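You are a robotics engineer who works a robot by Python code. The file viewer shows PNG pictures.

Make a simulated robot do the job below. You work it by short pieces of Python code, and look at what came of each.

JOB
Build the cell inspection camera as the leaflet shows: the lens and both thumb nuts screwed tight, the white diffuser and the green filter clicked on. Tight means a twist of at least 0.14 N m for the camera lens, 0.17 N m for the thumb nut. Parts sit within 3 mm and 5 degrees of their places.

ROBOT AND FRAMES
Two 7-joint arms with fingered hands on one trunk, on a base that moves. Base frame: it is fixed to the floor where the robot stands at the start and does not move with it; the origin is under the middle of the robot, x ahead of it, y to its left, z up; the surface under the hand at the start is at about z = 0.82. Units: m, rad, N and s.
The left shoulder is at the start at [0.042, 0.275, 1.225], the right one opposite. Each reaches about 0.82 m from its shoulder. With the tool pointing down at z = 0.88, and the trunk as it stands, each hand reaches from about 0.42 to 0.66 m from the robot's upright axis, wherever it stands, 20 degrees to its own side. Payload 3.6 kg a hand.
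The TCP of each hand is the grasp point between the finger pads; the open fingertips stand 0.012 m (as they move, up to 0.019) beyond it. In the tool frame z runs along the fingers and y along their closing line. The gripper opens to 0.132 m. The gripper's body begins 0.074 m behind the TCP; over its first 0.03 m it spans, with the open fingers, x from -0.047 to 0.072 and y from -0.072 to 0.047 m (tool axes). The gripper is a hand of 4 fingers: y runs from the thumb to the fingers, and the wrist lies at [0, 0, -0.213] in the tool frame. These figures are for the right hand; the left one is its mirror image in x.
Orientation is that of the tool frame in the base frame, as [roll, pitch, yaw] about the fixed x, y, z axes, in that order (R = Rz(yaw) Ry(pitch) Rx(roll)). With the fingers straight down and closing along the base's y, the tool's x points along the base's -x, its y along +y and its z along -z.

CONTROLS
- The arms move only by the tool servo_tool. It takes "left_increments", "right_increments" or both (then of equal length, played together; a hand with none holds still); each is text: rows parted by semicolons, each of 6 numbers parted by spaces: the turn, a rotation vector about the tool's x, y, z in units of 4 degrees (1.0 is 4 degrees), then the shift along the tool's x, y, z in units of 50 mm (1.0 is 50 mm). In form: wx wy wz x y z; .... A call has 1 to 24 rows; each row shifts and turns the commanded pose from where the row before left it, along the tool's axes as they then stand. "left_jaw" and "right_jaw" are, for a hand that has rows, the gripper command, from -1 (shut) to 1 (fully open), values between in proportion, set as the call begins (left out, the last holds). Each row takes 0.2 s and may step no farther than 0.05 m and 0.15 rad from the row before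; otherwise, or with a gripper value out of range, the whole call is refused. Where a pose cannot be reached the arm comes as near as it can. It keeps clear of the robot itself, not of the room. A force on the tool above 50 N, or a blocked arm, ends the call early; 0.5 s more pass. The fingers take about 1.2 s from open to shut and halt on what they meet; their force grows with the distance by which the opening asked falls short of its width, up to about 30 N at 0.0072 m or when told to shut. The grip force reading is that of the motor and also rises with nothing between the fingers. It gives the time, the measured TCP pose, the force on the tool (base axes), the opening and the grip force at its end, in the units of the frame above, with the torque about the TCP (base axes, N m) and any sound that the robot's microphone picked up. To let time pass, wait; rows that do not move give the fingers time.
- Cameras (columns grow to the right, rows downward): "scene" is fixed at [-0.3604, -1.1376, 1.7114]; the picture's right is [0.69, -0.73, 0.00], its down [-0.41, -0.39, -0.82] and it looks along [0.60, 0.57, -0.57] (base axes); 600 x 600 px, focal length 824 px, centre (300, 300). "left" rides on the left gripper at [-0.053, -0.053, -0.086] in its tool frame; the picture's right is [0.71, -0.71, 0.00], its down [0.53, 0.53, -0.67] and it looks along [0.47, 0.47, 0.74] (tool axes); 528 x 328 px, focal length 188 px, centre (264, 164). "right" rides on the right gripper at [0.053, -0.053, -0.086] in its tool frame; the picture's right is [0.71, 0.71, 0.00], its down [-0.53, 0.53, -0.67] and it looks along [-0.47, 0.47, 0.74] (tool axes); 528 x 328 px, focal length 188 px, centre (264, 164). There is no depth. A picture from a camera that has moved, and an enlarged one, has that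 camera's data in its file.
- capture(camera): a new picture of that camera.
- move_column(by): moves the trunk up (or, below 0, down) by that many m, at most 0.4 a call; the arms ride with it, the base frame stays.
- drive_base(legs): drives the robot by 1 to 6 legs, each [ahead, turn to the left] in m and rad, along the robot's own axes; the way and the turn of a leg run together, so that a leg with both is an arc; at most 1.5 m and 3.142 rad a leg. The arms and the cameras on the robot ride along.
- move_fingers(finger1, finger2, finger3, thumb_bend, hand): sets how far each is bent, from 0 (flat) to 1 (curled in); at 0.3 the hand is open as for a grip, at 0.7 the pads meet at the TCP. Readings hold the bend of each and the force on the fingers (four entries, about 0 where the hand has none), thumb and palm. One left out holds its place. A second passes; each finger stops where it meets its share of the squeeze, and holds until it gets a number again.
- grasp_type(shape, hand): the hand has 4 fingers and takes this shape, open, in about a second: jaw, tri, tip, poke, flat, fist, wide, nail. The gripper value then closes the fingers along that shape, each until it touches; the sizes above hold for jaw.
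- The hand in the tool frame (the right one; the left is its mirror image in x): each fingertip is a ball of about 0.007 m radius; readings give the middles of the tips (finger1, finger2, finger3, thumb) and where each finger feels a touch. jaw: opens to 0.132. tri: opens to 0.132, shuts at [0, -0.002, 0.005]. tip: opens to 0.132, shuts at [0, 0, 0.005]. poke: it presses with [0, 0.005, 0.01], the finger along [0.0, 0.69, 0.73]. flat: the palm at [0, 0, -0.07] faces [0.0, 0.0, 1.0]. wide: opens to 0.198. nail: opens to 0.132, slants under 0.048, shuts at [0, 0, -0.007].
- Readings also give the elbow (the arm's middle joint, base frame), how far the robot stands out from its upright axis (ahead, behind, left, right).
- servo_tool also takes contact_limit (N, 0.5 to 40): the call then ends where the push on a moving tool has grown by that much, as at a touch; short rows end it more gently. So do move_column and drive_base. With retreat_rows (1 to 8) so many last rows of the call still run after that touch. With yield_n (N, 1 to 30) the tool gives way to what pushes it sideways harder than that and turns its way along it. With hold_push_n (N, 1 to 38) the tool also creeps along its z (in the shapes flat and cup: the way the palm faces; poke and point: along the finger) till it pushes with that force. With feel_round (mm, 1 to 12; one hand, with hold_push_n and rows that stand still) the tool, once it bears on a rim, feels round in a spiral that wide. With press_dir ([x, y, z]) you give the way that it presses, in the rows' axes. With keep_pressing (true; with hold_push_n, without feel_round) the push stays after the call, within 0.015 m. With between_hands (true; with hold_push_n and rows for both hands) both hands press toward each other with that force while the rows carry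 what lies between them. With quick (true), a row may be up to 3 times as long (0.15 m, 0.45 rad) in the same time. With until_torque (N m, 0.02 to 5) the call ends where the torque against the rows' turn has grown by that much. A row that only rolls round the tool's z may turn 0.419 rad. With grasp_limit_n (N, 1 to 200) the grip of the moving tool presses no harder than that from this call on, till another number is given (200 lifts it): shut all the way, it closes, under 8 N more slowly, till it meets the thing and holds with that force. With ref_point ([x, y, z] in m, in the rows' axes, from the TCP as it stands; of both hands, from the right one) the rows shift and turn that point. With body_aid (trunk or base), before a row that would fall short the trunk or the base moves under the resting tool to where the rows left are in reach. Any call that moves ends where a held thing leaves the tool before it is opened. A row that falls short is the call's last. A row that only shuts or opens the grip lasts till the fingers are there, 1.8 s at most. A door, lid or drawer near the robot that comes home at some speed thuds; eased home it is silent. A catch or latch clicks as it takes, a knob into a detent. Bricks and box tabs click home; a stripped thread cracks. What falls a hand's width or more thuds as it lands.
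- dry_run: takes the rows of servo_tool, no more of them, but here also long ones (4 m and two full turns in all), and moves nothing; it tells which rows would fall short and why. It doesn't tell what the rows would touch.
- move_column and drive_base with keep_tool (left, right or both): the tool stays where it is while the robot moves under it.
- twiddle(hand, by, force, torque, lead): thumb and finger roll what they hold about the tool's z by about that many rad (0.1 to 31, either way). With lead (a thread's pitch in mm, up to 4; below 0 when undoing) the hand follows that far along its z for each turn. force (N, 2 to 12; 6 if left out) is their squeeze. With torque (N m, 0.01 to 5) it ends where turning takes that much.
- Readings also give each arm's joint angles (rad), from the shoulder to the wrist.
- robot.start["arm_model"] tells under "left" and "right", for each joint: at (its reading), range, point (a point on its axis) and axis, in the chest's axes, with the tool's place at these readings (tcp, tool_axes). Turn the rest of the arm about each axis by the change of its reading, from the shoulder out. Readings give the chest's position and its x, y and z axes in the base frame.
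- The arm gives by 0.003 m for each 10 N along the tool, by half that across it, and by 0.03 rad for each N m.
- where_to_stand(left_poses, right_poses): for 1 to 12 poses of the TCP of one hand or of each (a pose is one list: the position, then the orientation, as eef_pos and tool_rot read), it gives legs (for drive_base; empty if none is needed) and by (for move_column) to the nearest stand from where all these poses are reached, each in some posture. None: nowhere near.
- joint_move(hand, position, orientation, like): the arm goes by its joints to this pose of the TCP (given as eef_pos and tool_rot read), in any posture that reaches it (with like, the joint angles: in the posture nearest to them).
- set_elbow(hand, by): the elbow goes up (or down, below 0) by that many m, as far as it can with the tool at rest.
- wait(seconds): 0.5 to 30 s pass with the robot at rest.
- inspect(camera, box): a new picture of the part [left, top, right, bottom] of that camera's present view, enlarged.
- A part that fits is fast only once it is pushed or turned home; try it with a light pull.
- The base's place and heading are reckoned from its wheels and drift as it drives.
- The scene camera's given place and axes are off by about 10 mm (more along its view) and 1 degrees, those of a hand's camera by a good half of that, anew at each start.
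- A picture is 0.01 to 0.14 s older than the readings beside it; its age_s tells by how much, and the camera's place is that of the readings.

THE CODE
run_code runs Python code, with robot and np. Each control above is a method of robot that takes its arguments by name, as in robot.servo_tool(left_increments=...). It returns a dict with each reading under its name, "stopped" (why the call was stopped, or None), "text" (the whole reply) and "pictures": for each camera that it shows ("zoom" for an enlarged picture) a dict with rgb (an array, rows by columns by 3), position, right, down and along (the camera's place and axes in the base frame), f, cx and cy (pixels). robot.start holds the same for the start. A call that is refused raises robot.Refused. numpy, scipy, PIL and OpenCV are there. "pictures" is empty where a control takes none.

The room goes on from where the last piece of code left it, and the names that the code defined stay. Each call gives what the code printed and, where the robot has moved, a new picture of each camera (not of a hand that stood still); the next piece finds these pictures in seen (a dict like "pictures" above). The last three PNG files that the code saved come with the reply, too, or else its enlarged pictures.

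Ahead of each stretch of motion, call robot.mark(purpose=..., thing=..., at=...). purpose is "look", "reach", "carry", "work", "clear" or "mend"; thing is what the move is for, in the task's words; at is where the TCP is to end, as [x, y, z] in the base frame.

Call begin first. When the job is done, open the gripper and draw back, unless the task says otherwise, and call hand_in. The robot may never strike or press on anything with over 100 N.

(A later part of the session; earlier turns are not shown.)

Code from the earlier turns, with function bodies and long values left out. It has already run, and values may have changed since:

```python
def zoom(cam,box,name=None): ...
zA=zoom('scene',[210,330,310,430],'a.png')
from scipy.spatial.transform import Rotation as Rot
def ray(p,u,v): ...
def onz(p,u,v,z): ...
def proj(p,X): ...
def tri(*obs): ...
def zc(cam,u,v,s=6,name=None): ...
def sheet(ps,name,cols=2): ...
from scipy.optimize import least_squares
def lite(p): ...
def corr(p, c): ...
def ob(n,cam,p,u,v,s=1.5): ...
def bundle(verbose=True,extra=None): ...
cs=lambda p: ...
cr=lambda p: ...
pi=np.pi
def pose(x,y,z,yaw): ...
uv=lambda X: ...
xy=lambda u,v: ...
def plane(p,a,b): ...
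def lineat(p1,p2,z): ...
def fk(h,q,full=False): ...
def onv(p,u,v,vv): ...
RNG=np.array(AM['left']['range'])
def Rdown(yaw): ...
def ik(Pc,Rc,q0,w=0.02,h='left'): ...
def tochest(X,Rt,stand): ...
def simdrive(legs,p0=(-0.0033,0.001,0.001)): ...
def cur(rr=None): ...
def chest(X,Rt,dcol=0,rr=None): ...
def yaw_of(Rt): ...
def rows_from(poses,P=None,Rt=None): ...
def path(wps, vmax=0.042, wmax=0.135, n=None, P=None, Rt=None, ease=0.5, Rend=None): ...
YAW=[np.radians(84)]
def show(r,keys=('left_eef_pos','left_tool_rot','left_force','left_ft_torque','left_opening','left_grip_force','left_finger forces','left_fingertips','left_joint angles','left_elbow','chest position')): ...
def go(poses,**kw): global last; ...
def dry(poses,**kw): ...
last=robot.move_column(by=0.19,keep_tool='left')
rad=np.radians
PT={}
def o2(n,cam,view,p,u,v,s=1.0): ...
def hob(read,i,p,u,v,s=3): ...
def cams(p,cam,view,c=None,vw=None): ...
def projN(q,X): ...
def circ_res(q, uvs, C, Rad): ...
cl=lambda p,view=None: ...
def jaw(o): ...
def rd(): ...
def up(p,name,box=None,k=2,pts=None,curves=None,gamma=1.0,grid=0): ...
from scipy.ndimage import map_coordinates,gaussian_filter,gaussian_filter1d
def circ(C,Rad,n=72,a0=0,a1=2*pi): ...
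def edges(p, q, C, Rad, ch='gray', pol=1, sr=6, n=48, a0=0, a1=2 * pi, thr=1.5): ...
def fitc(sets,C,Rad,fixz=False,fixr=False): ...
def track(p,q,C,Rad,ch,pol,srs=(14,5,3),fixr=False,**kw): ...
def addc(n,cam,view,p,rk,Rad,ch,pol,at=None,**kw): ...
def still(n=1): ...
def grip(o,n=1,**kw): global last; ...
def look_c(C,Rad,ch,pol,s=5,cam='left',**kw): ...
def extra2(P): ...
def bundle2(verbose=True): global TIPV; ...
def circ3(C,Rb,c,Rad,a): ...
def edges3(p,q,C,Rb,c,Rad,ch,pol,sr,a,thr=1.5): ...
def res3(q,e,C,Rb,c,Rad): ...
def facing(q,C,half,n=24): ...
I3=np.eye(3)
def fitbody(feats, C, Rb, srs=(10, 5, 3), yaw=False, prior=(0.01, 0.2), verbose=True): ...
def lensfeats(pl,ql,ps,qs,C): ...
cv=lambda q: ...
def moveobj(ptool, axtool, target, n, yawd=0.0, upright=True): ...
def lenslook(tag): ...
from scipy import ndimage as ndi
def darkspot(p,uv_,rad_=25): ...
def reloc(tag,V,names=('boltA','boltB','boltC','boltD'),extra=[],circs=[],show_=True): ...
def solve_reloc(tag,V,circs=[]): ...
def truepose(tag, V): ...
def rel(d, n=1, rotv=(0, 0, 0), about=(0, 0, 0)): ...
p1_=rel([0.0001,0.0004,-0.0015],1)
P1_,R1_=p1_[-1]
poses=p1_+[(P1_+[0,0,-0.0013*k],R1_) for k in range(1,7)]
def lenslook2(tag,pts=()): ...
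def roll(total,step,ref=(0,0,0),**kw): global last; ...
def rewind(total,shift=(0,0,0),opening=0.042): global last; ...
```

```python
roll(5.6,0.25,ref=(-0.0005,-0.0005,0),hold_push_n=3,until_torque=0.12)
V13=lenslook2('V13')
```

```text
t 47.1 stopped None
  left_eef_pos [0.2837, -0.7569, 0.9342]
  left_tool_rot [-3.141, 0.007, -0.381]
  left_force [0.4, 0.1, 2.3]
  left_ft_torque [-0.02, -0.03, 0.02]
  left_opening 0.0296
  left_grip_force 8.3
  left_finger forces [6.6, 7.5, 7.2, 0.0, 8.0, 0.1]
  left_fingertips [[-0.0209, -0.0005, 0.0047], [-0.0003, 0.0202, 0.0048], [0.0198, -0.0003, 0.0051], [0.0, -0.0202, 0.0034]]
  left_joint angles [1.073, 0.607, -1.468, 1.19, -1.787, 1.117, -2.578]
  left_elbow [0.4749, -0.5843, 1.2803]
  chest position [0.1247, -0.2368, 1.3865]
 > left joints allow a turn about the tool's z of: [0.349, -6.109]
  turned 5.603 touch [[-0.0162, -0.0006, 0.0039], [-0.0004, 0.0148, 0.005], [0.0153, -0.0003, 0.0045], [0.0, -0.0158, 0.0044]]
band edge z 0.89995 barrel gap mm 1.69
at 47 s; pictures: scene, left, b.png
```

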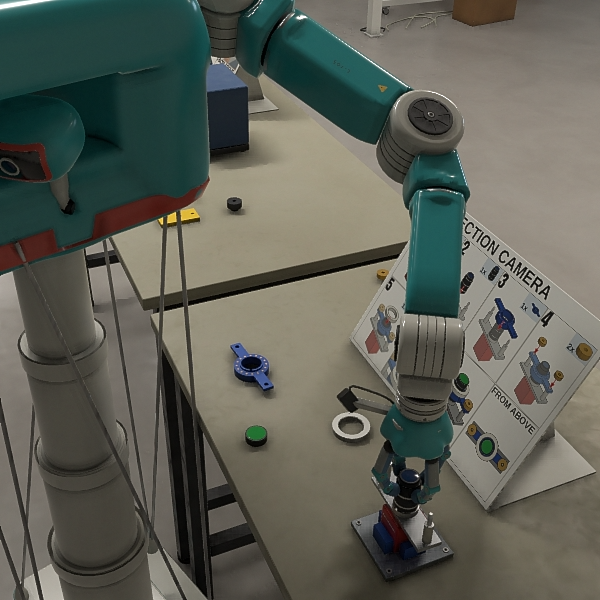

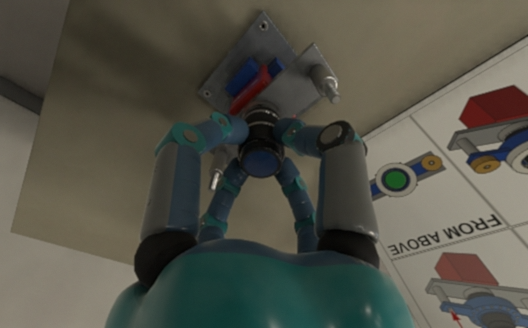

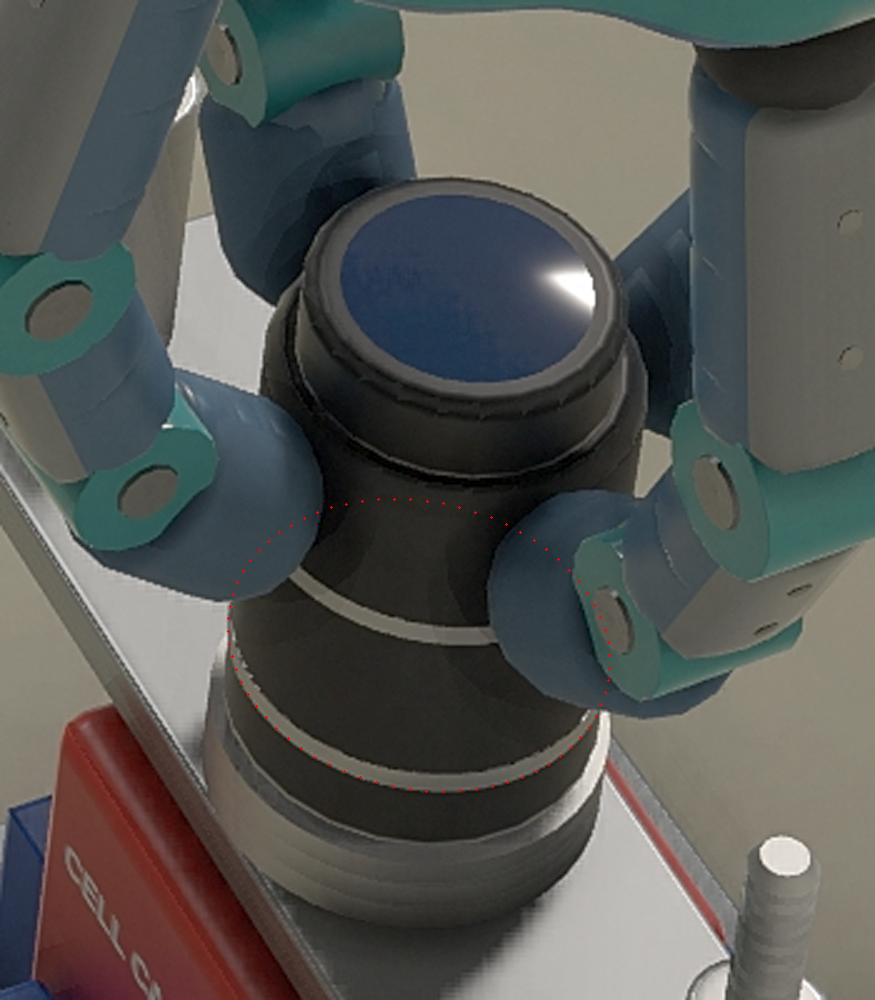

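```python
def centre_from_touch():
    t=np.array(last['left_touch']);f=np.array(last['left_fingertips'])
    return np.array([((t[0,0]+t[2,0])/2+(f[0,0]+f[2,0])/2)/2,((t[1,1]+t[3,1])/2+(f[1,1]+f[3,1])/2)/2,0])
for k in range(2):
    rewind(5.6,shift=(0,0,-0.001) if cur()[0][2]<0.935 else (0,0,0))
    grip(None,grasp_limit_n=8);c=centre_from_touch();print('centre',c)
    roll(5.6,0.3,ref=c,hold_push_n=2,until_torque=0.12)
    V14=lenslook2('V14')
    if last['stopped']: break
```

```text
t 51.6 stopped None
  left_eef_pos [0.2827, -0.757, 0.9339]
  left_tool_rot [3.135, 0.007, -1.056]
  left_force [0.3, -0.5, 0.9]
  left_ft_torque [0.01, 0.01, 0.0]
  left_opening 0.043
  left_grip_force 0.1
  left_finger forces [0.1, 0.0, 0.1, 0.0, 0.1, 0.1]
  left_fingertips [[-0.0277, 0.0006, 0.0049], [0.0002, 0.0283, 0.0046], [0.028, -0.0004, 0.0057], [-0.0004, -0.0271, 0.0055]]
  left_joint angles [0.775, 0.478, -0.867, 1.19, -2.236, 1.447, 2.871]
  left_elbow [0.4692, -0.5388, 1.202]
  chest position [0.1244, -0.2368, 1.3838]
 > left joints allow a turn about the tool's z of: [5.934, -0.349]
t 53.0 stopped None
  left_eef_pos [0.283, -0.7579, 0.9342]
  left_tool_rot [3.136, 0.007, -1.06]
  left_force [-0.8, -0.6, -0.8]
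  left_ft_torque [-0.01, 0.03, 0.01]
  left_opening 0.0288
  left_grip_force 5.5
  left_finger forces [4.9, 5.3, 5.5, 0.0, 5.3, 0.0]
  left_fingertips [[-0.0218, 0.0003, 0.005], [0.0, 0.0199, 0.0049], [0.0204, 0.0004, 0.0051], [0.0005, -0.0195, 0.0052]]
  left_joint angles [0.777, 0.478, -0.869, 1.185, -2.234, 1.445, 2.862]
  left_elbow [0.4692, -0.5388, 1.202]
  chest position [0.1245, -0.2368, 1.3838]
 > left joints allow a turn about the tool's z of: [5.934, -0.349]
centre [-0.0003  0.0002  0.    ]
t 57.4 stopped None
  left_eef_pos [0.283, -0.7579, 0.9327]
  left_tool_rot [3.141, 0.007, -0.378]
  left_force [2.5, -0.5, 2.6]
  left_ft_torque [0.04, -0.04, 0.06]
  left_opening 0.0288
  left_grip_force 7.9
  left_finger forces [6.3, 7.5, 8.2, 0.1, 8.1, 0.0]
  left_fingertips [[-0.0218, 0.0003, 0.005], [0.0, 0.0199, 0.0049], [0.019, 0.0001, 0.0056], [0.0005, -0.0195, 0.0052]]
  left_joint angles [1.091, 0.609, -1.501, 1.192, -1.763, 1.096, -2.573]
  left_elbow [0.4751, -0.588, 1.2794]
  chest position [0.1248, -0.2365, 1.3838]
 > left joints allow a turn about the tool's z of: [0.349, -6.109]
  turned 5.601 touch [[-0.0163, 0.0004, 0.0043], [-0.0006, 0.016, 0.0052], [0.0149, 0.0001, 0.0045], [0.0004, -0.016, 0.0046]]
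band edge z 0.8991 barrel gap mm 0.84
t 61.9 stopped None
  left_eef_pos [0.2845, -0.7565, 0.9328]
  left_tool_rot [3.137, 0.004, -1.054]
  left_force [-1.0, -0.3, 0.5]
  left_ft_torque [0.01, -0.01, -0.02]
  left_opening 0.0429
  left_grip_force 0.1
  left_finger forces [0.0, 0.0, 0.0, 0.0, 0.1, 0.0]
  left_fingertips [[-0.0267, -0.0003, 0.005], [0.0, 0.0285, 0.0049], [0.028, -0.0003, 0.005], [0.0002, -0.0285, 0.0046]]
  left_joint angles [0.806, 0.506, -0.941, 1.194, -2.18, 1.408, 2.901]
  left_elbow [0.4688, -0.5468, 1.2073]
  chest position [0.1245, -0.2368, 1.3834]
 > left joints allow a turn about the tool's z of: [5.934, -0.349]
t 63.2 stopped None
  left_eef_pos [0.2814, -0.7564, 0.9332]
  left_tool_rot [3.136, 0.005, -1.057]
  left_force [-0.6, -0.2, 0.4]
  left_ft_torque [0.02, 0.0, 0.0]
  left_opening 0.0297
  left_grip_force 5.4
  left_finger forces [4.4, 5.4, 5.0, 0.1, 4.4, 0.0]
  left_fingertips [[-0.0209, 0.0, 0.0047], [-0.0003, 0.0193, 0.0044], [0.0198, -0.0002, 0.0046], [-0.0009, -0.0205, 0.0059]]
  left_joint angles [0.808, 0.504, -0.942, 1.192, -2.18, 1.408, 2.899]
  left_elbow [0.4688, -0.5468, 1.2073]
  chest position [0.1245, -0.237, 1.3833]
 > left joints allow a turn about the tool's z of: [5.934, -0.349]
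centre [-0.0002 -0.0001  0.    ]
t 65.6 stopped stopped in row 10 (left hand): the torque grew by the amount asked; the commanded pose is now the measured one
  left_eef_pos [0.2819, -0.7565, 0.9326]
  left_tool_rot [3.141, -0.011, 2.869]
  left_force [-1.4, 0.1, 1.5]
  left_ft_torque [-0.01, -0.02, -0.19]
  left_opening 0.0296
  left_grip_force 8.2
  left_finger forces [6.6, 6.0, 7.4, 0.1, 7.0, 0.1]
  left_fingertips [[-0.0198, 0.0001, 0.005], [-0.0003, 0.0193, 0.0044], [0.0198, -0.0002, 0.0046], [0.0006, -0.0205, 0.0054]]
  left_joint angles [0.962, 0.588, -1.258, 1.196, -1.934, 1.23, 0.63]
  left_elbow [0.4776, -0.5714, 1.2527]
  chest position [0.1245, -0.2367, 1.3834]
 > left joints allow a turn about the tool's z of: [3.665, -2.793]
 > stopped in row 10 (left hand): the torque grew by the amount asked; the commanded pose is now the measured one
  turned 2.357 touch [[-0.0163, -0.0003, 0.004], [0.0, 0.015, 0.0055], [0.0157, 0.0009, 0.0048], [0.0, -0.016, 0.0047]]
band edge z 0.89905 barrel gap mm 0.79
at 66 s; pictures: scene, left, b.png
```

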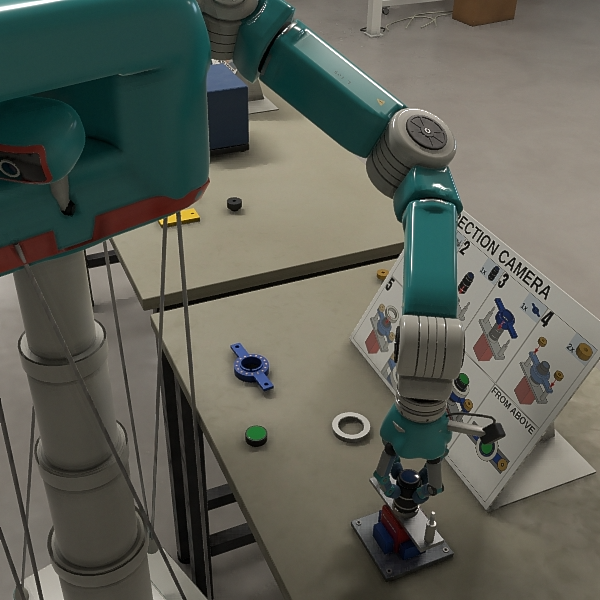

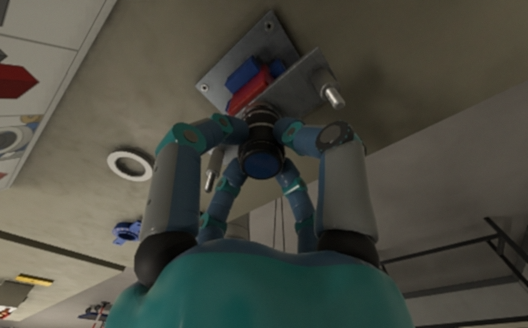

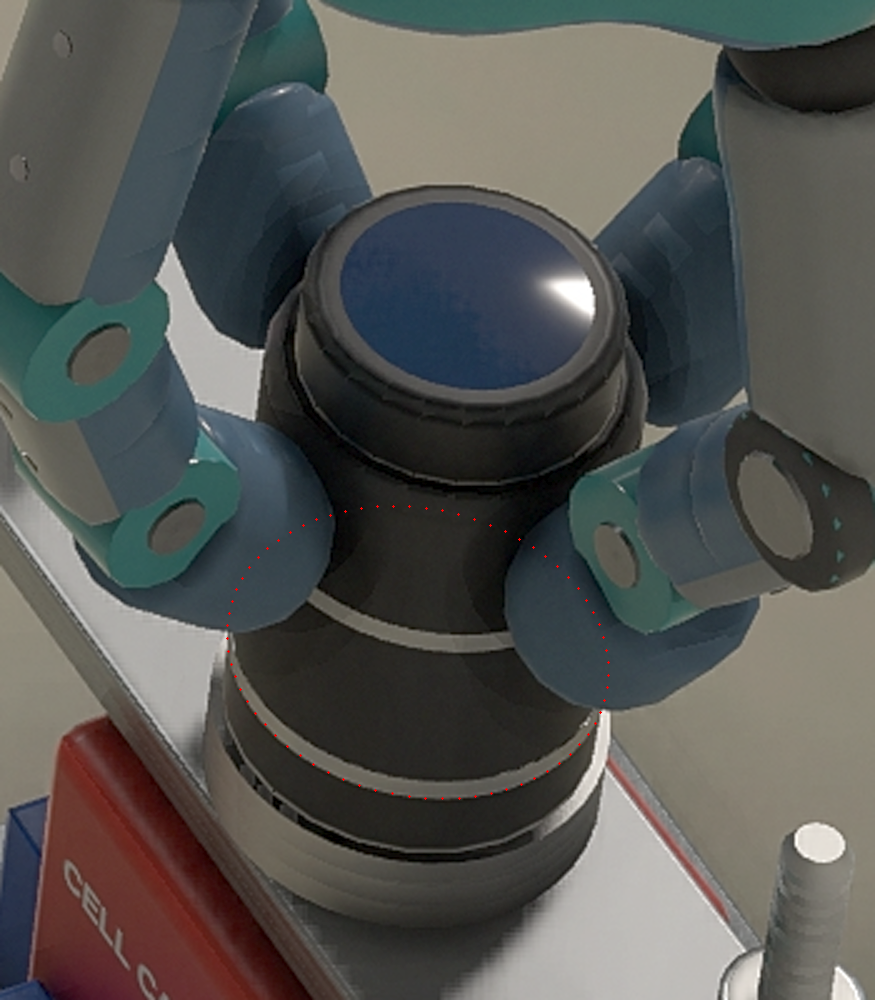

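```python
c=centre_from_touch()
roll(0.24,0.02,ref=c,until_torque=0.36,grasp_limit_n=12,left_jaw=-1)
print(last['text'][:900])
```

```text
t 69.3 stopped None
  left_eef_pos [0.282, -0.7566, 0.9328]
  left_tool_rot [3.139, -0.011, 2.636]
  left_force [-1.8, 0.0, 0.0]
  left_ft_torque [0.0, 0.03, 0.27]
  left_opening 0.0296
  left_grip_force 11.6
  left_finger forces [10.4, 9.1, 10.3, 0.0, 10.5, 0.0]
  left_fingertips [[-0.0198, 0.0001, 0.005], [-0.0003, 0.0193, 0.0044], [0.0198, -0.0002, 0.0046], [-0.0005, -0.0198, 0.0054]]
  left_joint angles [0.976, 0.59, -1.285, 1.19, -1.915, 1.222, 0.403]
  left_elbow [0.4793, -0.5736, 1.2549]
  chest position [0.1243, -0.2369, 1.3833]
 > left joints allow a turn about the tool's z of: [3.316, -2.967]
  turned 0.233 touch [[-0.0156, 0.0002, 0.0042], [-0.0001, 0.0161, 0.0043], [0.0164, -0.0002, 0.0046], [-0.0018, -0.016, 0.0055]]
t: 69.3
left_eef_pos: [0.282, -0.7566, 0.9328]
left_tool_rot: [3.139, -0.011, 2.636]
left_force: [-1.8, 0.0, 0.0]
left_ft_torque: [0.0, 0.03, 0.27]
left_opening: 0.0296
left_grip_force: 11.6
left_shape: jaw
left_bend: [0.62, 0.63, 0.62, 0.61]
left_finger forces: [10.4, 9.1, 10.3, 0.0, 10.5, 0.0]
left_fingertips: [[-0.0198, 0.0001, 0.005], [-0.0003, 0.0193, 0.0044], [0.0198, -0.0002, 0.0046], [-0.0005, -0.0198, 0.0054]]
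left_touch: [[-0.0156, 0.0002, 0.0042], [-0.0001, 0.0161, 0.0043], [0.0164, -0.0002, 0.0046], [-0.0018, -0.016, 0.0055]]
left_joint angles: [0.976, 0.59, -1.285, 1.19, -1.915, 1.222, 0.403]
left_elbow: [0.4793, -0.5736, 1.2549]
right_eef_pos: [-0.3503, -0.4987, 1.3361]
right_tool_rot: [-3.141, -0.002, 1.465]
right_force: [-1.0, -0.1, 0.4]
right_ft_torque: [-0.02, 0.03, -0.04]
right_opening: 0.1323
right_grip_force: 0.0
right_shape: jaw
right_bend: [0.3, 0.3, 0.3, 0.3]
righ
at 69 s; pictures: scene, left
```

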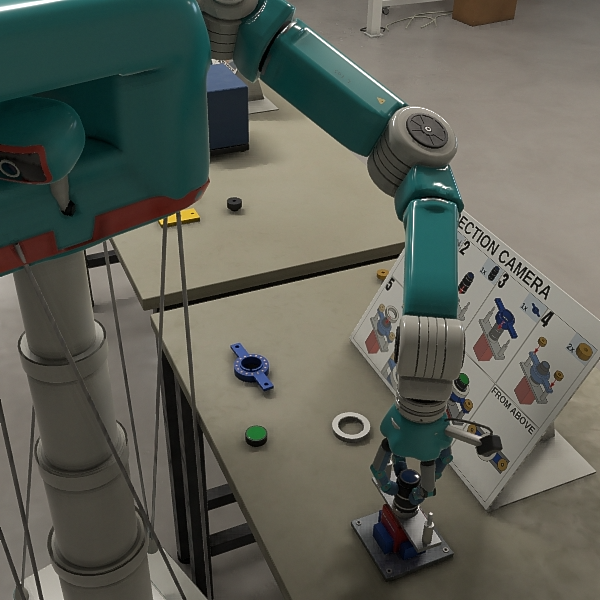

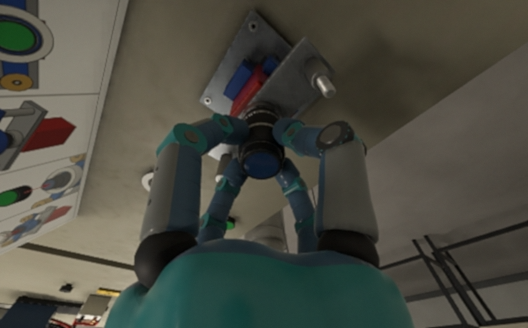

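```python
print(np.degrees(YAW[0]))
RC=(PT['hn']+PT['hf'])/2;d=PT['hf']-PT['hn'];ringyaw=np.arctan2(d[1],d[0]);print(RC,np.degrees(ringyaw))
psi=ringyaw+pi/4
robot.mark(purpose="clear",thing="camera lens",at=[0.282,-0.757,0.97])
P,Rt=cur()
pf=[(P,Rt)]+path([(P[0],P[1],0.962,YAW[0]),(0.30,-0.70,0.985,rad(143)),(0.345,-0.54,0.94,rad(127)),(RC[0],RC[1]-0.002,0.885,psi)],vmax=0.04)
dry(pf)
for p_,R_ in pf: print(p_,round(np.degrees(yaw_of(R_))))
P_,R_=pf[-1];dry(pf+[(np.r_[RC[:2],0.86],R_),(np.r_[RC[:2],0.833],R_)])
```

```text
151.7192241506419
[ 0.3843 -0.3637  0.834 ] 72.54788947159898
13 rows: left hand would fall short: row 13 (row 13: joint 5 at its end (1 is at the shoulder); short by 0.004 m and 0.0 rad; another posture of the arm reaches the last pose; with body_aid the robot looks for a place from which the rows are in reach)
left fingertips at the last pose, as now bent (base frame): [[0.398, -0.384, 0.877], [0.406, -0.357, 0.876], [0.379, -0.349, 0.876], [0.371, -0.376, 0.876]]
[ 0.282  -0.7566  0.9328] 151
[ 0.282  -0.7567  0.9616] 152
[ 0.2885 -0.7362  0.9793] 149
[ 0.3007 -0.6976  0.9851] 143
[ 0.3136 -0.6556  0.982 ] 137
[ 0.3256 -0.6142  0.9711] 132
[ 0.3365 -0.5736  0.9547] 129
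[ 0.3466 -0.5333  0.9373] 127
[ 0.356  -0.4936  0.9225] 124
[ 0.3644 -0.4564  0.9105] 122
[ 0.3718 -0.423   0.9007] 121
[ 0.3783 -0.3932  0.8925] 119
[ 0.3843 -0.3657  0.885 ] 118
15 rows: left hand would fall short: row 13, 14, 15 (row 13: joint 5 at its end (1 is at the shoulder); short by 0.004 m and 0.0 rad; another posture of the arm reaches the last pose; with body_aid the robot looks for a place from which the rows are in reach)
left fingertips at the last pose, as now bent (base frame): [[0.398, -0.383, 0.825], [0.406, -0.356, 0.824], [0.379, -0.347, 0.824], [0.371, -0.374, 0.824]]
at 69 s; pictures: scene
```

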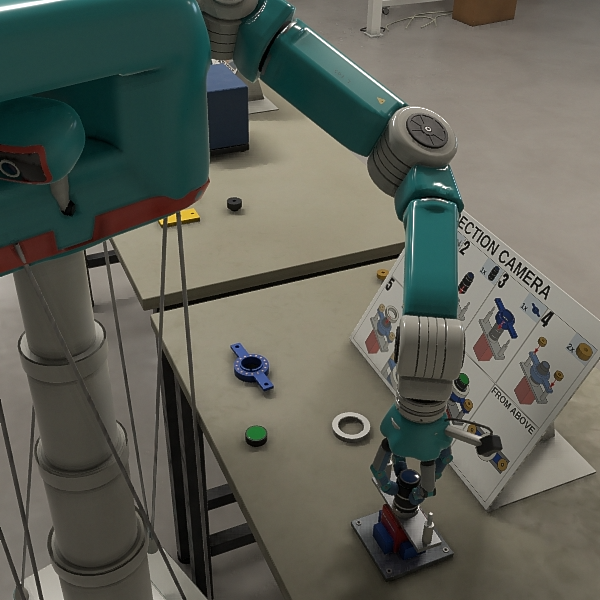

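```python
def scan(X,yaw,dcol=0,qs=None,q3s=np.arange(-2.5,0.6,0.25)):
    Pc,Rc=chest(X,Rdown(yaw),dcol);q=np.array(qs if qs is not None else [0.3,0.94,-1.6,2.07,-2.84,1.13,0.5]);out=[]
    for q3 in q3s:
        def f(x):
            qq=np.r_[x[:2],q3,x[2:]];P_,R_=fk('left',qq)
            return np.r_[(P_-Pc)*10,Rot.from_matrix(R_@Rc.T).as_rotvec()*2]
        s=least_squares(f,np.r_[q[:2],q[3:]]);qq=np.r_[s.x[:2],q3,s.x[2:]]
        el=fk('left',qq,True)[2][3]
        print(qq.round(2),'ok' if np.all((qq>RNG[:,0])&(qq<RNG[:,1])) else '--',round(s.cost,5),'elbow(chest)',el.round(2))
for z in (0.833,0.885):
    print(z);scan(np.r_[RC[:2],z],psi)
```

```text
0.833
[ 0.97  0.6  -2.5   2.09 -3.    0.97  1.51] -- 0.0 elbow(chest) [ 0.27  0.41 -0.15]
[ 0.78  0.79 -2.25  2.1  -2.95  1.02  1.18] -- 0.0 elbow(chest) [ 0.22  0.47 -0.16]
[ 0.58  0.9  -2.    2.1  -2.92  1.06  0.92] -- 0.0 elbow(chest) [ 0.17  0.5  -0.17]
[ 0.38  0.96 -1.75  2.11 -2.91  1.11  0.7 ] -- 0.0 elbow(chest) [ 0.12  0.52 -0.18]
[ 0.17  0.97 -1.5   2.11 -2.9   1.15  0.5 ] -- 0.0 elbow(chest) [ 0.07  0.52 -0.19]
[-0.04  0.93 -1.25  2.11 -2.9   1.2   0.3 ] -- 0.0 elbow(chest) [ 0.02  0.52 -0.21]
[-0.24  0.85 -1.    2.1  -2.92  1.25  0.07] -- 0.0 elbow(chest) [-0.04  0.5  -0.22]
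[-0.43  0.69 -0.75  2.09 -2.96  1.3  -0.19] -- 0.0 elbow(chest) [-0.09  0.46 -0.23]
[-0.6   0.45 -0.5   2.08 -3.04  1.34 -0.52] -- 0.0 elbow(chest) [-0.15  0.39 -0.24]
[-0.73  0.1  -0.25  2.07 -3.15  1.36 -0.92] -- 0.0 elbow(chest) [-0.18  0.29 -0.25]
[-0.78 -0.29  0.    2.07 -3.27  1.33 -1.35] -- 0.0 elbow(chest) [-0.16  0.18 -0.24]
[-0.73 -0.6   0.25  2.07 -3.36  1.27 -1.7 ] -- 0.0 elbow(chest) [-0.11  0.1  -0.22]
[-0.6  -0.8   0.5   2.08 -3.4   1.22 -1.93] -- 0.0 elbow(chest) [-0.06  0.06 -0.21]
0.885
[ 1.05  0.67 -2.5   2.28 -2.98  1.06  1.49] -- 0.0 elbow(chest) [ 0.28  0.42 -0.12]
[ 0.85  0.87 -2.25  2.29 -2.93  1.12  1.17] -- 0.0 elbow(chest) [ 0.23  0.48 -0.13]
[ 0.64  0.99 -2.    2.3  -2.9   1.17  0.92] -- 0.0 elbow(chest) [ 0.17  0.51 -0.15]
[ 0.42  1.04 -1.75  2.31 -2.88  1.22  0.72] -- 0.0 elbow(chest) [ 0.12  0.53 -0.16]
[ 0.2   1.05 -1.5   2.31 -2.87  1.27  0.53] -- 0.0 elbow(chest) [ 0.08  0.54 -0.17]
[-0.01  1.02 -1.25  2.3  -2.87  1.32  0.34] -- 0.0 elbow(chest) [ 0.03  0.53 -0.19]
[-0.23  0.93 -1.    2.3  -2.89  1.37  0.13] -- 0.0 elbow(chest) [-0.03  0.52 -0.2 ]
[-0.43  0.77 -0.75  2.29 -2.93  1.43 -0.13] -- 0.0 elbow(chest) [-0.09  0.48 -0.22]
[-0.62  0.51 -0.5   2.28 -3.01  1.49 -0.47] -- 0.0 elbow(chest) [-0.15  0.41 -0.23]
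[-0.77  0.1  -0.25  2.27 -3.16  1.51 -0.94] -- 0.0 elbow(chest) [-0.19  0.28 -0.24]
[-0.84 -0.39  0.    2.27 -3.32  1.46 -1.46] -- 0.0 elbow(chest) [-0.16  0.15 -0.23]
[-0.78 -0.74  0.25  2.27 -3.41  1.38 -1.84] -- 0.0 elbow(chest) [-0.09  0.07 -0.2 ]
[-0.62 -0.93  0.5   2.28 -3.44  1.32 -2.05] -- 0.0 elbow(chest) [-0.04  0.04 -0.19]
at 69 s; pictures: none, as the robot has not moved
```

```python
def q5best(X,Rt):
    Pc,Rc=chest(X,Rt);best=-9
    for q3 in (-1.75,-1.5,-1.25,-1.0):
        def f(x):
            qq=np.r_[x[:2],q3,x[2:]];P_,R_=fk('left',qq)
            return np.r_[(P_-Pc)*10,Rot.from_matrix(R_@Rc.T).as_rotvec()*2]
        s=least_squares(f,[0.17,0.97,2.11,-2.9,1.15,0.5]);best=max(best,s.x[3])
    return best
X=np.r_[RC[:2],0.833]
b0=q5best(X,Rdown(psi));gx=(q5best(X,Rot.from_rotvec([0.03,0,0]).as_matrix()@Rdown(psi))-b0)/0.03;gy=(q5best(X,Rot.from_rotvec([0,0.03,0]).as_matrix()@Rdown(psi))-b0)/0.03
print(b0,gx,gy);LD=np.array([gx,gy,0]);LD/=np.linalg.norm(LD)
for a in (0.02,0.03,0.04,0.05):
    te=Rdown(psi).T@(LD*a)
    pf=[(P,Rt)]+path([(P[0],P[1],0.962,YAW[0]),(0.30,-0.70,0.985,rad(143)),(0.35,-0.54,0.94,rad(127)),(RC[0],RC[1]-0.002,0.885,psi)],vmax=0.04,Rend=te)
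    P_,R_=pf[-1];print(a,q5best(X,R_));dry(pf+[(np.r_[RC[:2],0.86],R_),(np.r_[RC[:2],0.833],R_)])
```

```text
-2.9004288512221126 1.7313327780444698 0.20894118846107962
0.02 -2.8660685365230476
15 rows: left hand would fall short: row 15 (row 15: joint 5 at its end (1 is at the shoulder); short by 0.004 m and 0.0 rad; another posture of the arm reaches the last pose; with body_aid the robot looks for a place from which the rows are in reach)
left fingertips at the last pose, as now bent (base frame): [[0.397, -0.383, 0.825], [0.406, -0.356, 0.825], [0.379, -0.347, 0.825], [0.37, -0.374, 0.824]]
0.03 -2.8488481636013017
15 rows: every row is in reach
left fingertips at the last pose, as now bent (base frame): [[0.397, -0.382, 0.825], [0.406, -0.356, 0.825], [0.379, -0.347, 0.825], [0.371, -0.374, 0.824]]
0.04 -2.8316013842579313
15 rows: every row is in reach
left fingertips at the last pose, as now bent (base frame): [[0.397, -0.382, 0.825], [0.406, -0.356, 0.825], [0.379, -0.347, 0.825], [0.371, -0.374, 0.824]]
0.05 -2.8143285596232324
15 rows: every row is in reach
left fingertips at the last pose, as now bent (base frame): [[0.397, -0.382, 0.825], [0.406, -0.356, 0.825], [0.379, -0.347, 0.825], [0.37, -0.374, 0.824]]
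at 69 s; pictures: scene
```

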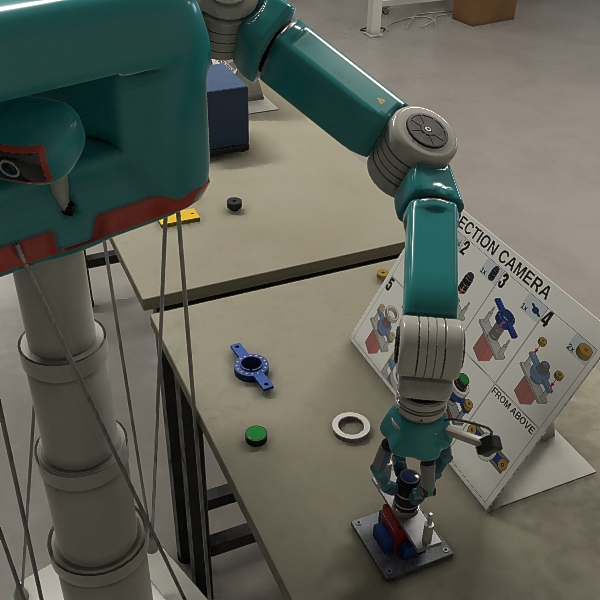

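```python
robot.mark(purpose="clear",thing="camera lens",at=[0.282,-0.757,0.96])
P,Rt=cur()
go([(P,Rt),(P+[0,0,0.012],Rt),(P+[0,0,0.028],Rt)],left_jaw=jaw(0.042))
V15={'read':rd()};V15['s']=zc('scene',407,485,6);V15['l']=zc('left',262,130,3)
x,ims=reloc('V15',V15)
robot.mark(purpose="reach",thing="blue ring light",at=[float(RC[0]),float(RC[1]),0.834])
te=Rdown(psi).T@(LD*0.036)
pf=path([(0.30,-0.70,0.982,rad(143)),(0.35,-0.54,0.94,rad(127)),(RC[0],RC[1]-0.002,0.88,psi)],vmax=0.04,Rend=te);dry(pf)
go(pf,left_jaw=jaw(0.082))
V16={'read':rd()};V16['l']=zc('left',262,100,2);V16['s']=zc('scene',252,360,6)
up(V15['s'],'a.png',k=1.5,gamma=.7);up(V16['l'],'b.png',k=2,gamma=.8,pts=[proj(cl(V16['l']),PT[n]) for n in ('hn','hf')]);up(V16['s'],'c.png',k=1.5,gamma=.8,pts=[proj(cs(V16['s']),PT[n]) for n in ('hn','hf')]);
```

```text
t 71.1 stopped None
  left_eef_pos [0.2816, -0.7553, 0.9591]
  left_tool_rot [3.141, -0.009, 2.63]
  left_force [0.0, -0.9, 0.0]
  left_ft_torque [0.03, 0.02, -0.01]
  left_opening 0.0425
  left_grip_force 0.0
  left_finger forces [0.0, 0.0, 0.0, 0.1, 0.0, 0.1]
  left_fingertips [[-0.0262, 0.0003, 0.0055], [-0.0002, 0.0268, 0.0043], [0.0276, 0.0002, 0.0054], [0.0, -0.0267, 0.005]]
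  left_joint angles [1.005, 0.637, -1.271, 1.278, -1.897, 1.272, 0.431]
  left_elbow [0.4907, -0.5741, 1.2685]
  chest position [0.1245, -0.2368, 1.3834]
 > left joints allow a turn about the tool's z of: [3.491, -2.967]
  err [-0.0004  0.0013 -0.0017] rows 3
V15 view corr [ 3.28 -0.2   0.12 -0.22 -0.87 -0.62] ['boltA', 'boltC', 'boltD'] [ 0.8 -0.4 -0.1  0.9 -0.6 -0.6] []
13 rows: every row is in reach
left fingertips at the last pose, as now bent (base frame): [[0.399, -0.391, 0.874], [0.41, -0.354, 0.875], [0.374, -0.342, 0.875], [0.362, -0.379, 0.874]]
t 74.2 stopped None
  left_eef_pos [0.3865, -0.3682, 0.8813]
  left_tool_rot [3.132, -0.032, 2.048]
  left_force [-0.7, 0.1, -0.3]
  left_ft_torque [0.03, -0.04, 0.02]
  left_opening 0.0811
  left_grip_force 0.0
  left_finger forces [0.0, 0.0, 0.0, 0.0, 0.0, 0.0]
  left_fingertips [[-0.048, -0.0004, 0.0043], [-0.0004, 0.0468, 0.0045], [0.0472, 0.0005, 0.005], [-0.0005, -0.0473, 0.005]]
  left_joint angles [0.353, 1.059, -1.644, 2.281, -2.817, 1.197, 0.611]
  left_elbow [0.6444, -0.4033, 1.222]
  chest position [0.1239, -0.2367, 1.3849]
 > left joints allow a turn about the tool's z of: [4.014, -3.142]
  err [ 0.0022 -0.0025  0.0013] rows 13
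at 74 s; pictures: scene, left, a.png, b.png, c.png
```

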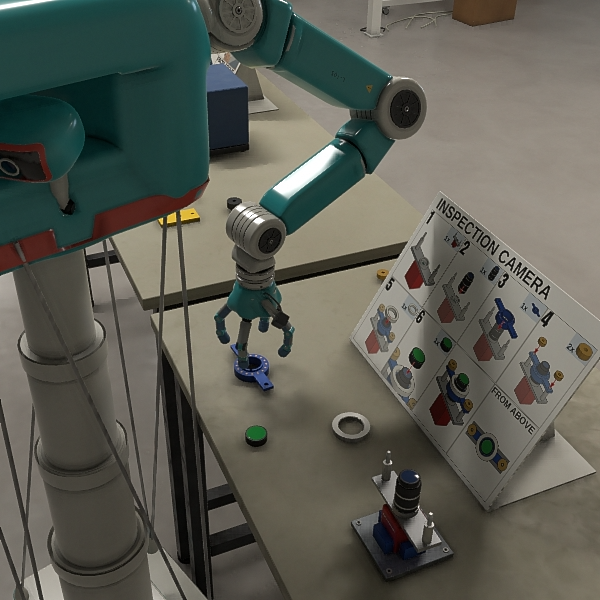

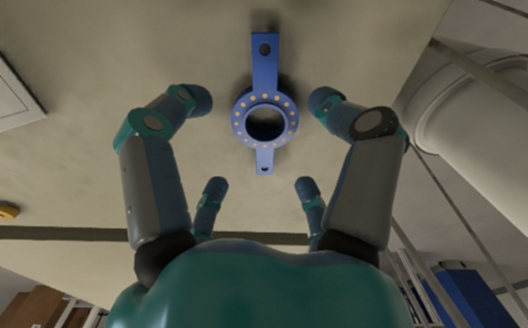

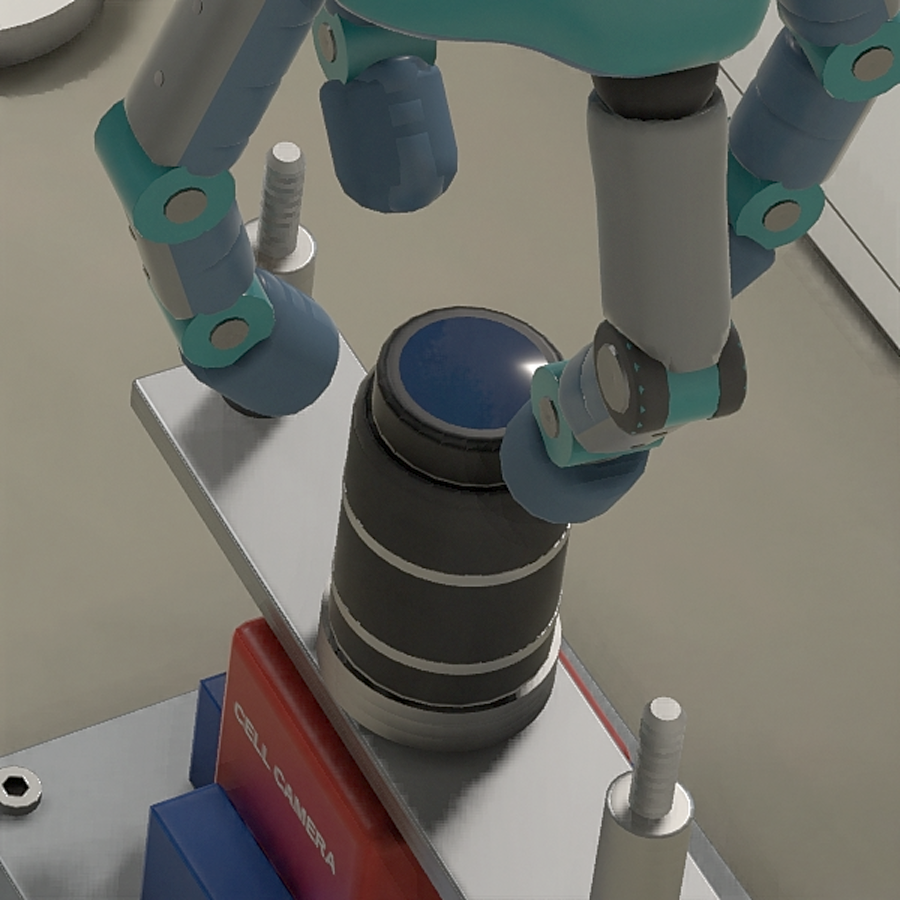

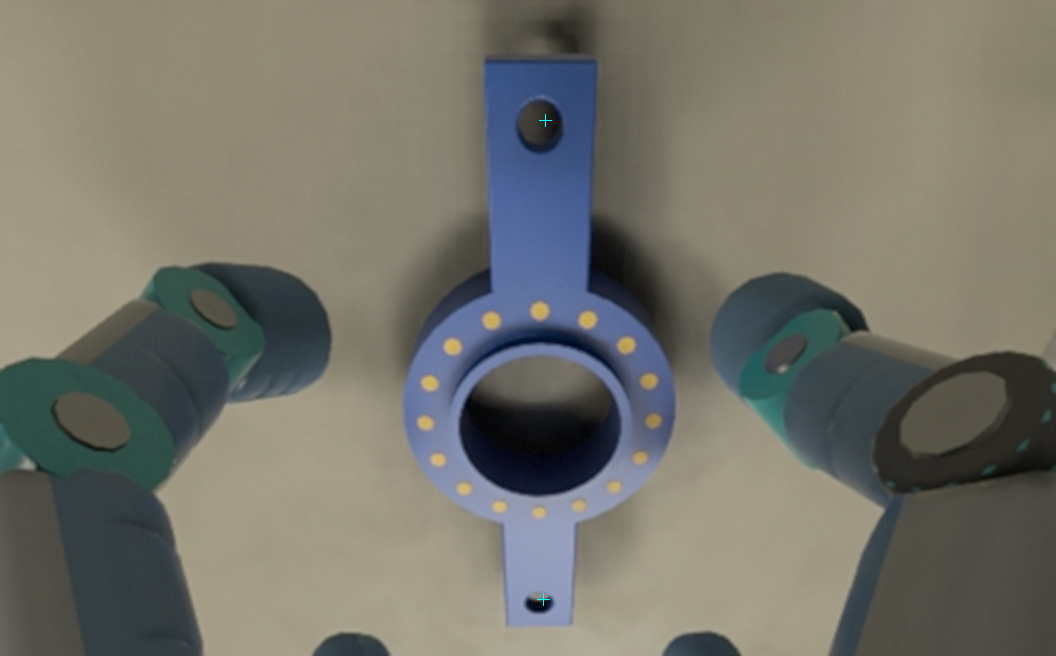

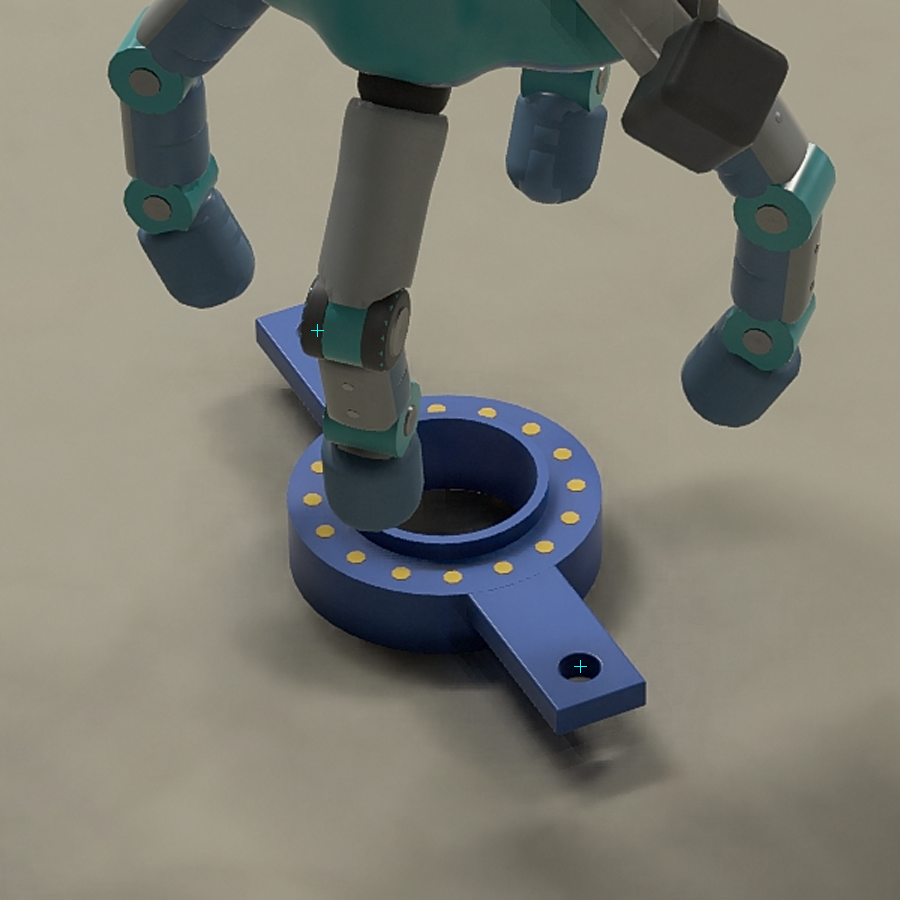

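```python
def golddots(p,minA=6):
    im=p['rgb'].astype(float);g=gaussian_filter((im[...,0]+im[...,1])/2-im[...,2],0.6)
    bl=ndi.grey_opening(g,size=(41,41));m=(g>25)&(g-bl>55)
    lab,n=ndi.label(m);out=[]
    for k in range(1,n+1):
        mk=lab==k;A=mk.sum()
        if minA<=A<1500:
            y,x=ndi.center_of_mass(mk);out.append((x+.5,y+.5,A))
    return np.array(out).reshape(-1,3)
LEDR=[0.0243]
def ledpts(C,Rb,rr=None):
    a=np.arange(16)*pi/8;return circ3(C,Rb,(0,0,0),rr or LEDR[0],a)
def fitring(views,C,Rb,tols=(12,6,3),flat=False,freer=False,holes=[]):
    D=[golddots(p) for p,q in views];C0=np.array(C);R0_=Rb.copy();x=np.r_[C,0,0,0,LEDR[0]]
    for tol in tols:
        Rb=Rot.from_rotvec(x[3:6]).as_matrix()@R0_;m=[]
        for (p,q),d in zip(views,D):
            pr=projN(q,ledpts(x[:3],Rb,x[6]));mm=[]
            if len(d):
                ok=[]
                for i in range(16):
                    dd=np.linalg.norm(d[:,:2]-pr[i],axis=1);j=dd.argmin()
                    if dd[j]<tol*q['f']/1000*(0.25 if q['f']>2000 else 1)*1.3: ok.append((i,j))
                if ok:
                    med=np.median([d[j,2] for i,j in ok]);mm=[(i,d[j,:2]) for i,j in ok if d[j,2]>0.5*med]
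            m.append(mm)
        def f(x):
            Rn=Rot.from_rotvec(x[3:6]).as_matrix()@R0_;L=ledpts(x[:3],Rn,x[6]);r=[]
            for (p,q),mm in zip(views,m):
                for i,uv_ in mm: r+=list((proj(q,L[i])-uv_)/0.5)
            for q,sgn,uv_ in holes: r+=list((proj(q,x[:3]+Rn@np.array([sgn*0.055,0,0]))-uv_)/0.7)
            return np.r_[r,(x[:3]-C0)/[0.01,0.01,1e-5 if flat else 0.01],x[3:6]/[1e-5 if flat else .2,1e-5 if flat else .2,.2],(x[6]-LEDR[0])/(0.01 if freer else 1e-6)]
        s=least_squares(f,x,x_scale=[1e-3]*3+[1e-2]*3+[1e-3],loss='soft_l1');x=s.x
    Rb=Rot.from_rotvec(x[3:6]).as_matrix()@R0_
    print('ring C',x[:3],'yaw',round(np.degrees(yaw_of(Rb)),2),'axis',Rb[:,2],'r',round(x[6],5),'n',[len(mm) for mm in m],'rms px',round(np.sqrt(np.mean(s.fun[:-7]**2))*.5,2))
    return x[:3],Rb,x[6]
Rz=lambda a:Rot.from_euler('z',a).as_matrix()
C,Rb,rr=fitring([(zA,cs(zA))],RC,Rz(ringyaw),flat=True,freer=True);LEDR[0]=rr
V16['l2']=zc('left',265,120,4)
q=cl(V16['l2']);C0=onz(q,*golddots(V16['l2'])[:,:2].mean(0),0.834)
C,Rb,_=fitring([(V16['l2'],q)],RC+[0.001,0,0],Rz(ringyaw),tols=(20,8,4))
Cf,Rbf,_=fitring([(V16['l2'],q)],np.r_[C[:2],0.834],Rz(ringyaw),tols=(20,8,4),flat=True)
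print(cur()[0])
```

```text
ring C [ 0.3845 -0.3634  0.834 ] yaw 72.45 axis [-0. -0.  1.] r 0.02431 n [16] rms px 0.3
ring C [ 0.3855 -0.3629  0.8343] yaw 72.45 axis [-0.0025 -0.003   1.    ] r 0.02431 n [16] rms px 0.05
ring C [ 0.3855 -0.3628  0.834 ] yaw 72.47 axis [-0. -0.  1.] r 0.02431 n [16] rms px 0.26
[ 0.3865 -0.3682  0.8813]
at 74 s; pictures: 195_zoom.png
```

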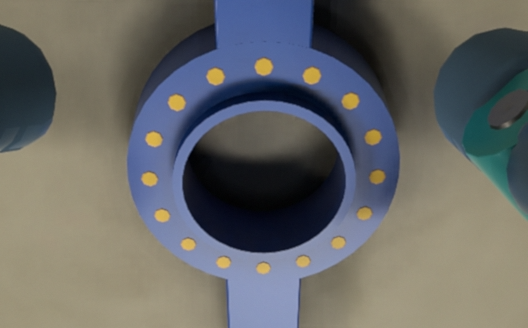

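```python
P,Rt=cur();tg=np.r_[Cf[:2],0.8338]
poses=[(np.r_[P[:2]+(tg[:2]-P[:2])*min(1,k/2),P[2]+(tg[2]-P[2])*k/5],Rt) for k in range(1,6)]
dry(poses)
go(poses,contact_limit=4,left_jaw=jaw(0.074))
V17={'read':rd()};V17['l']=zc('left',263,140,3);V17['s']=zc('scene',252,360,6)
C,Rb,_=fitring([(V17['l'],cl(V17['l']))],Cf,Rbf,tols=(25,8,4))
P,Rt=cur();print('ring in tool',Rt.T@(C-P))
up(V17['l'],'a.png',k=2,gamma=.8);up(V17['s'],'b.png',k=1.5,gamma=.8);
```

```text
5 rows: every row is in reach
left fingertips at the last pose, as now bent (base frame): [[0.407, -0.404, 0.825], [0.427, -0.34, 0.827], [0.364, -0.32, 0.828], [0.344, -0.383, 0.826]]
t 76.9 stopped stopped in row 5 (left hand): the force on the tool changed by as much as was asked; the commanded pose now lies on the row's line, as far along as the tool got
  left_eef_pos [0.3865, -0.3615, 0.8335]
  left_tool_rot [3.13, -0.027, 2.051]
  left_force [0.8, 1.2, 2.2]
  left_ft_torque [-0.05, -0.06, 0.03]
  left_opening 0.0738
  left_grip_force 0.0
  left_finger forces [2.0, 0.1, 0.0, 0.0, 0.1, 0.0]
  left_fingertips [[-0.0428, 0.0003, 0.0051], [-0.0003, 0.0444, 0.0053], [0.0437, -0.0001, 0.0045], [-0.0005, -0.0438, 0.0055]]
  left_joint angles [0.319, 0.979, -1.665, 2.114, -2.859, 1.11, 0.609]
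  left_elbow [0.6325, -0.399, 1.1976]
  chest position [0.1247, -0.2357, 1.3835]
 > left joints allow a turn about the tool's z of: [3.665, -2.967]
 > stopped in row 5 (left hand): the force on the tool changed by as much as was asked; the commanded pose now lies on the row's line, as far along as the tool got
  err [ 0.001   0.0013 -0.0003] rows 5
ring C [ 0.3845 -0.3637  0.8344] yaw 72.4 axis [-0.0024 -0.0049  1.    ] r 0.02431 n [16] rms px 0.15
ring in tool [-0.001  -0.0028 -0.001 ]
at 77 s; pictures: scene, left, a.png, b.png
```

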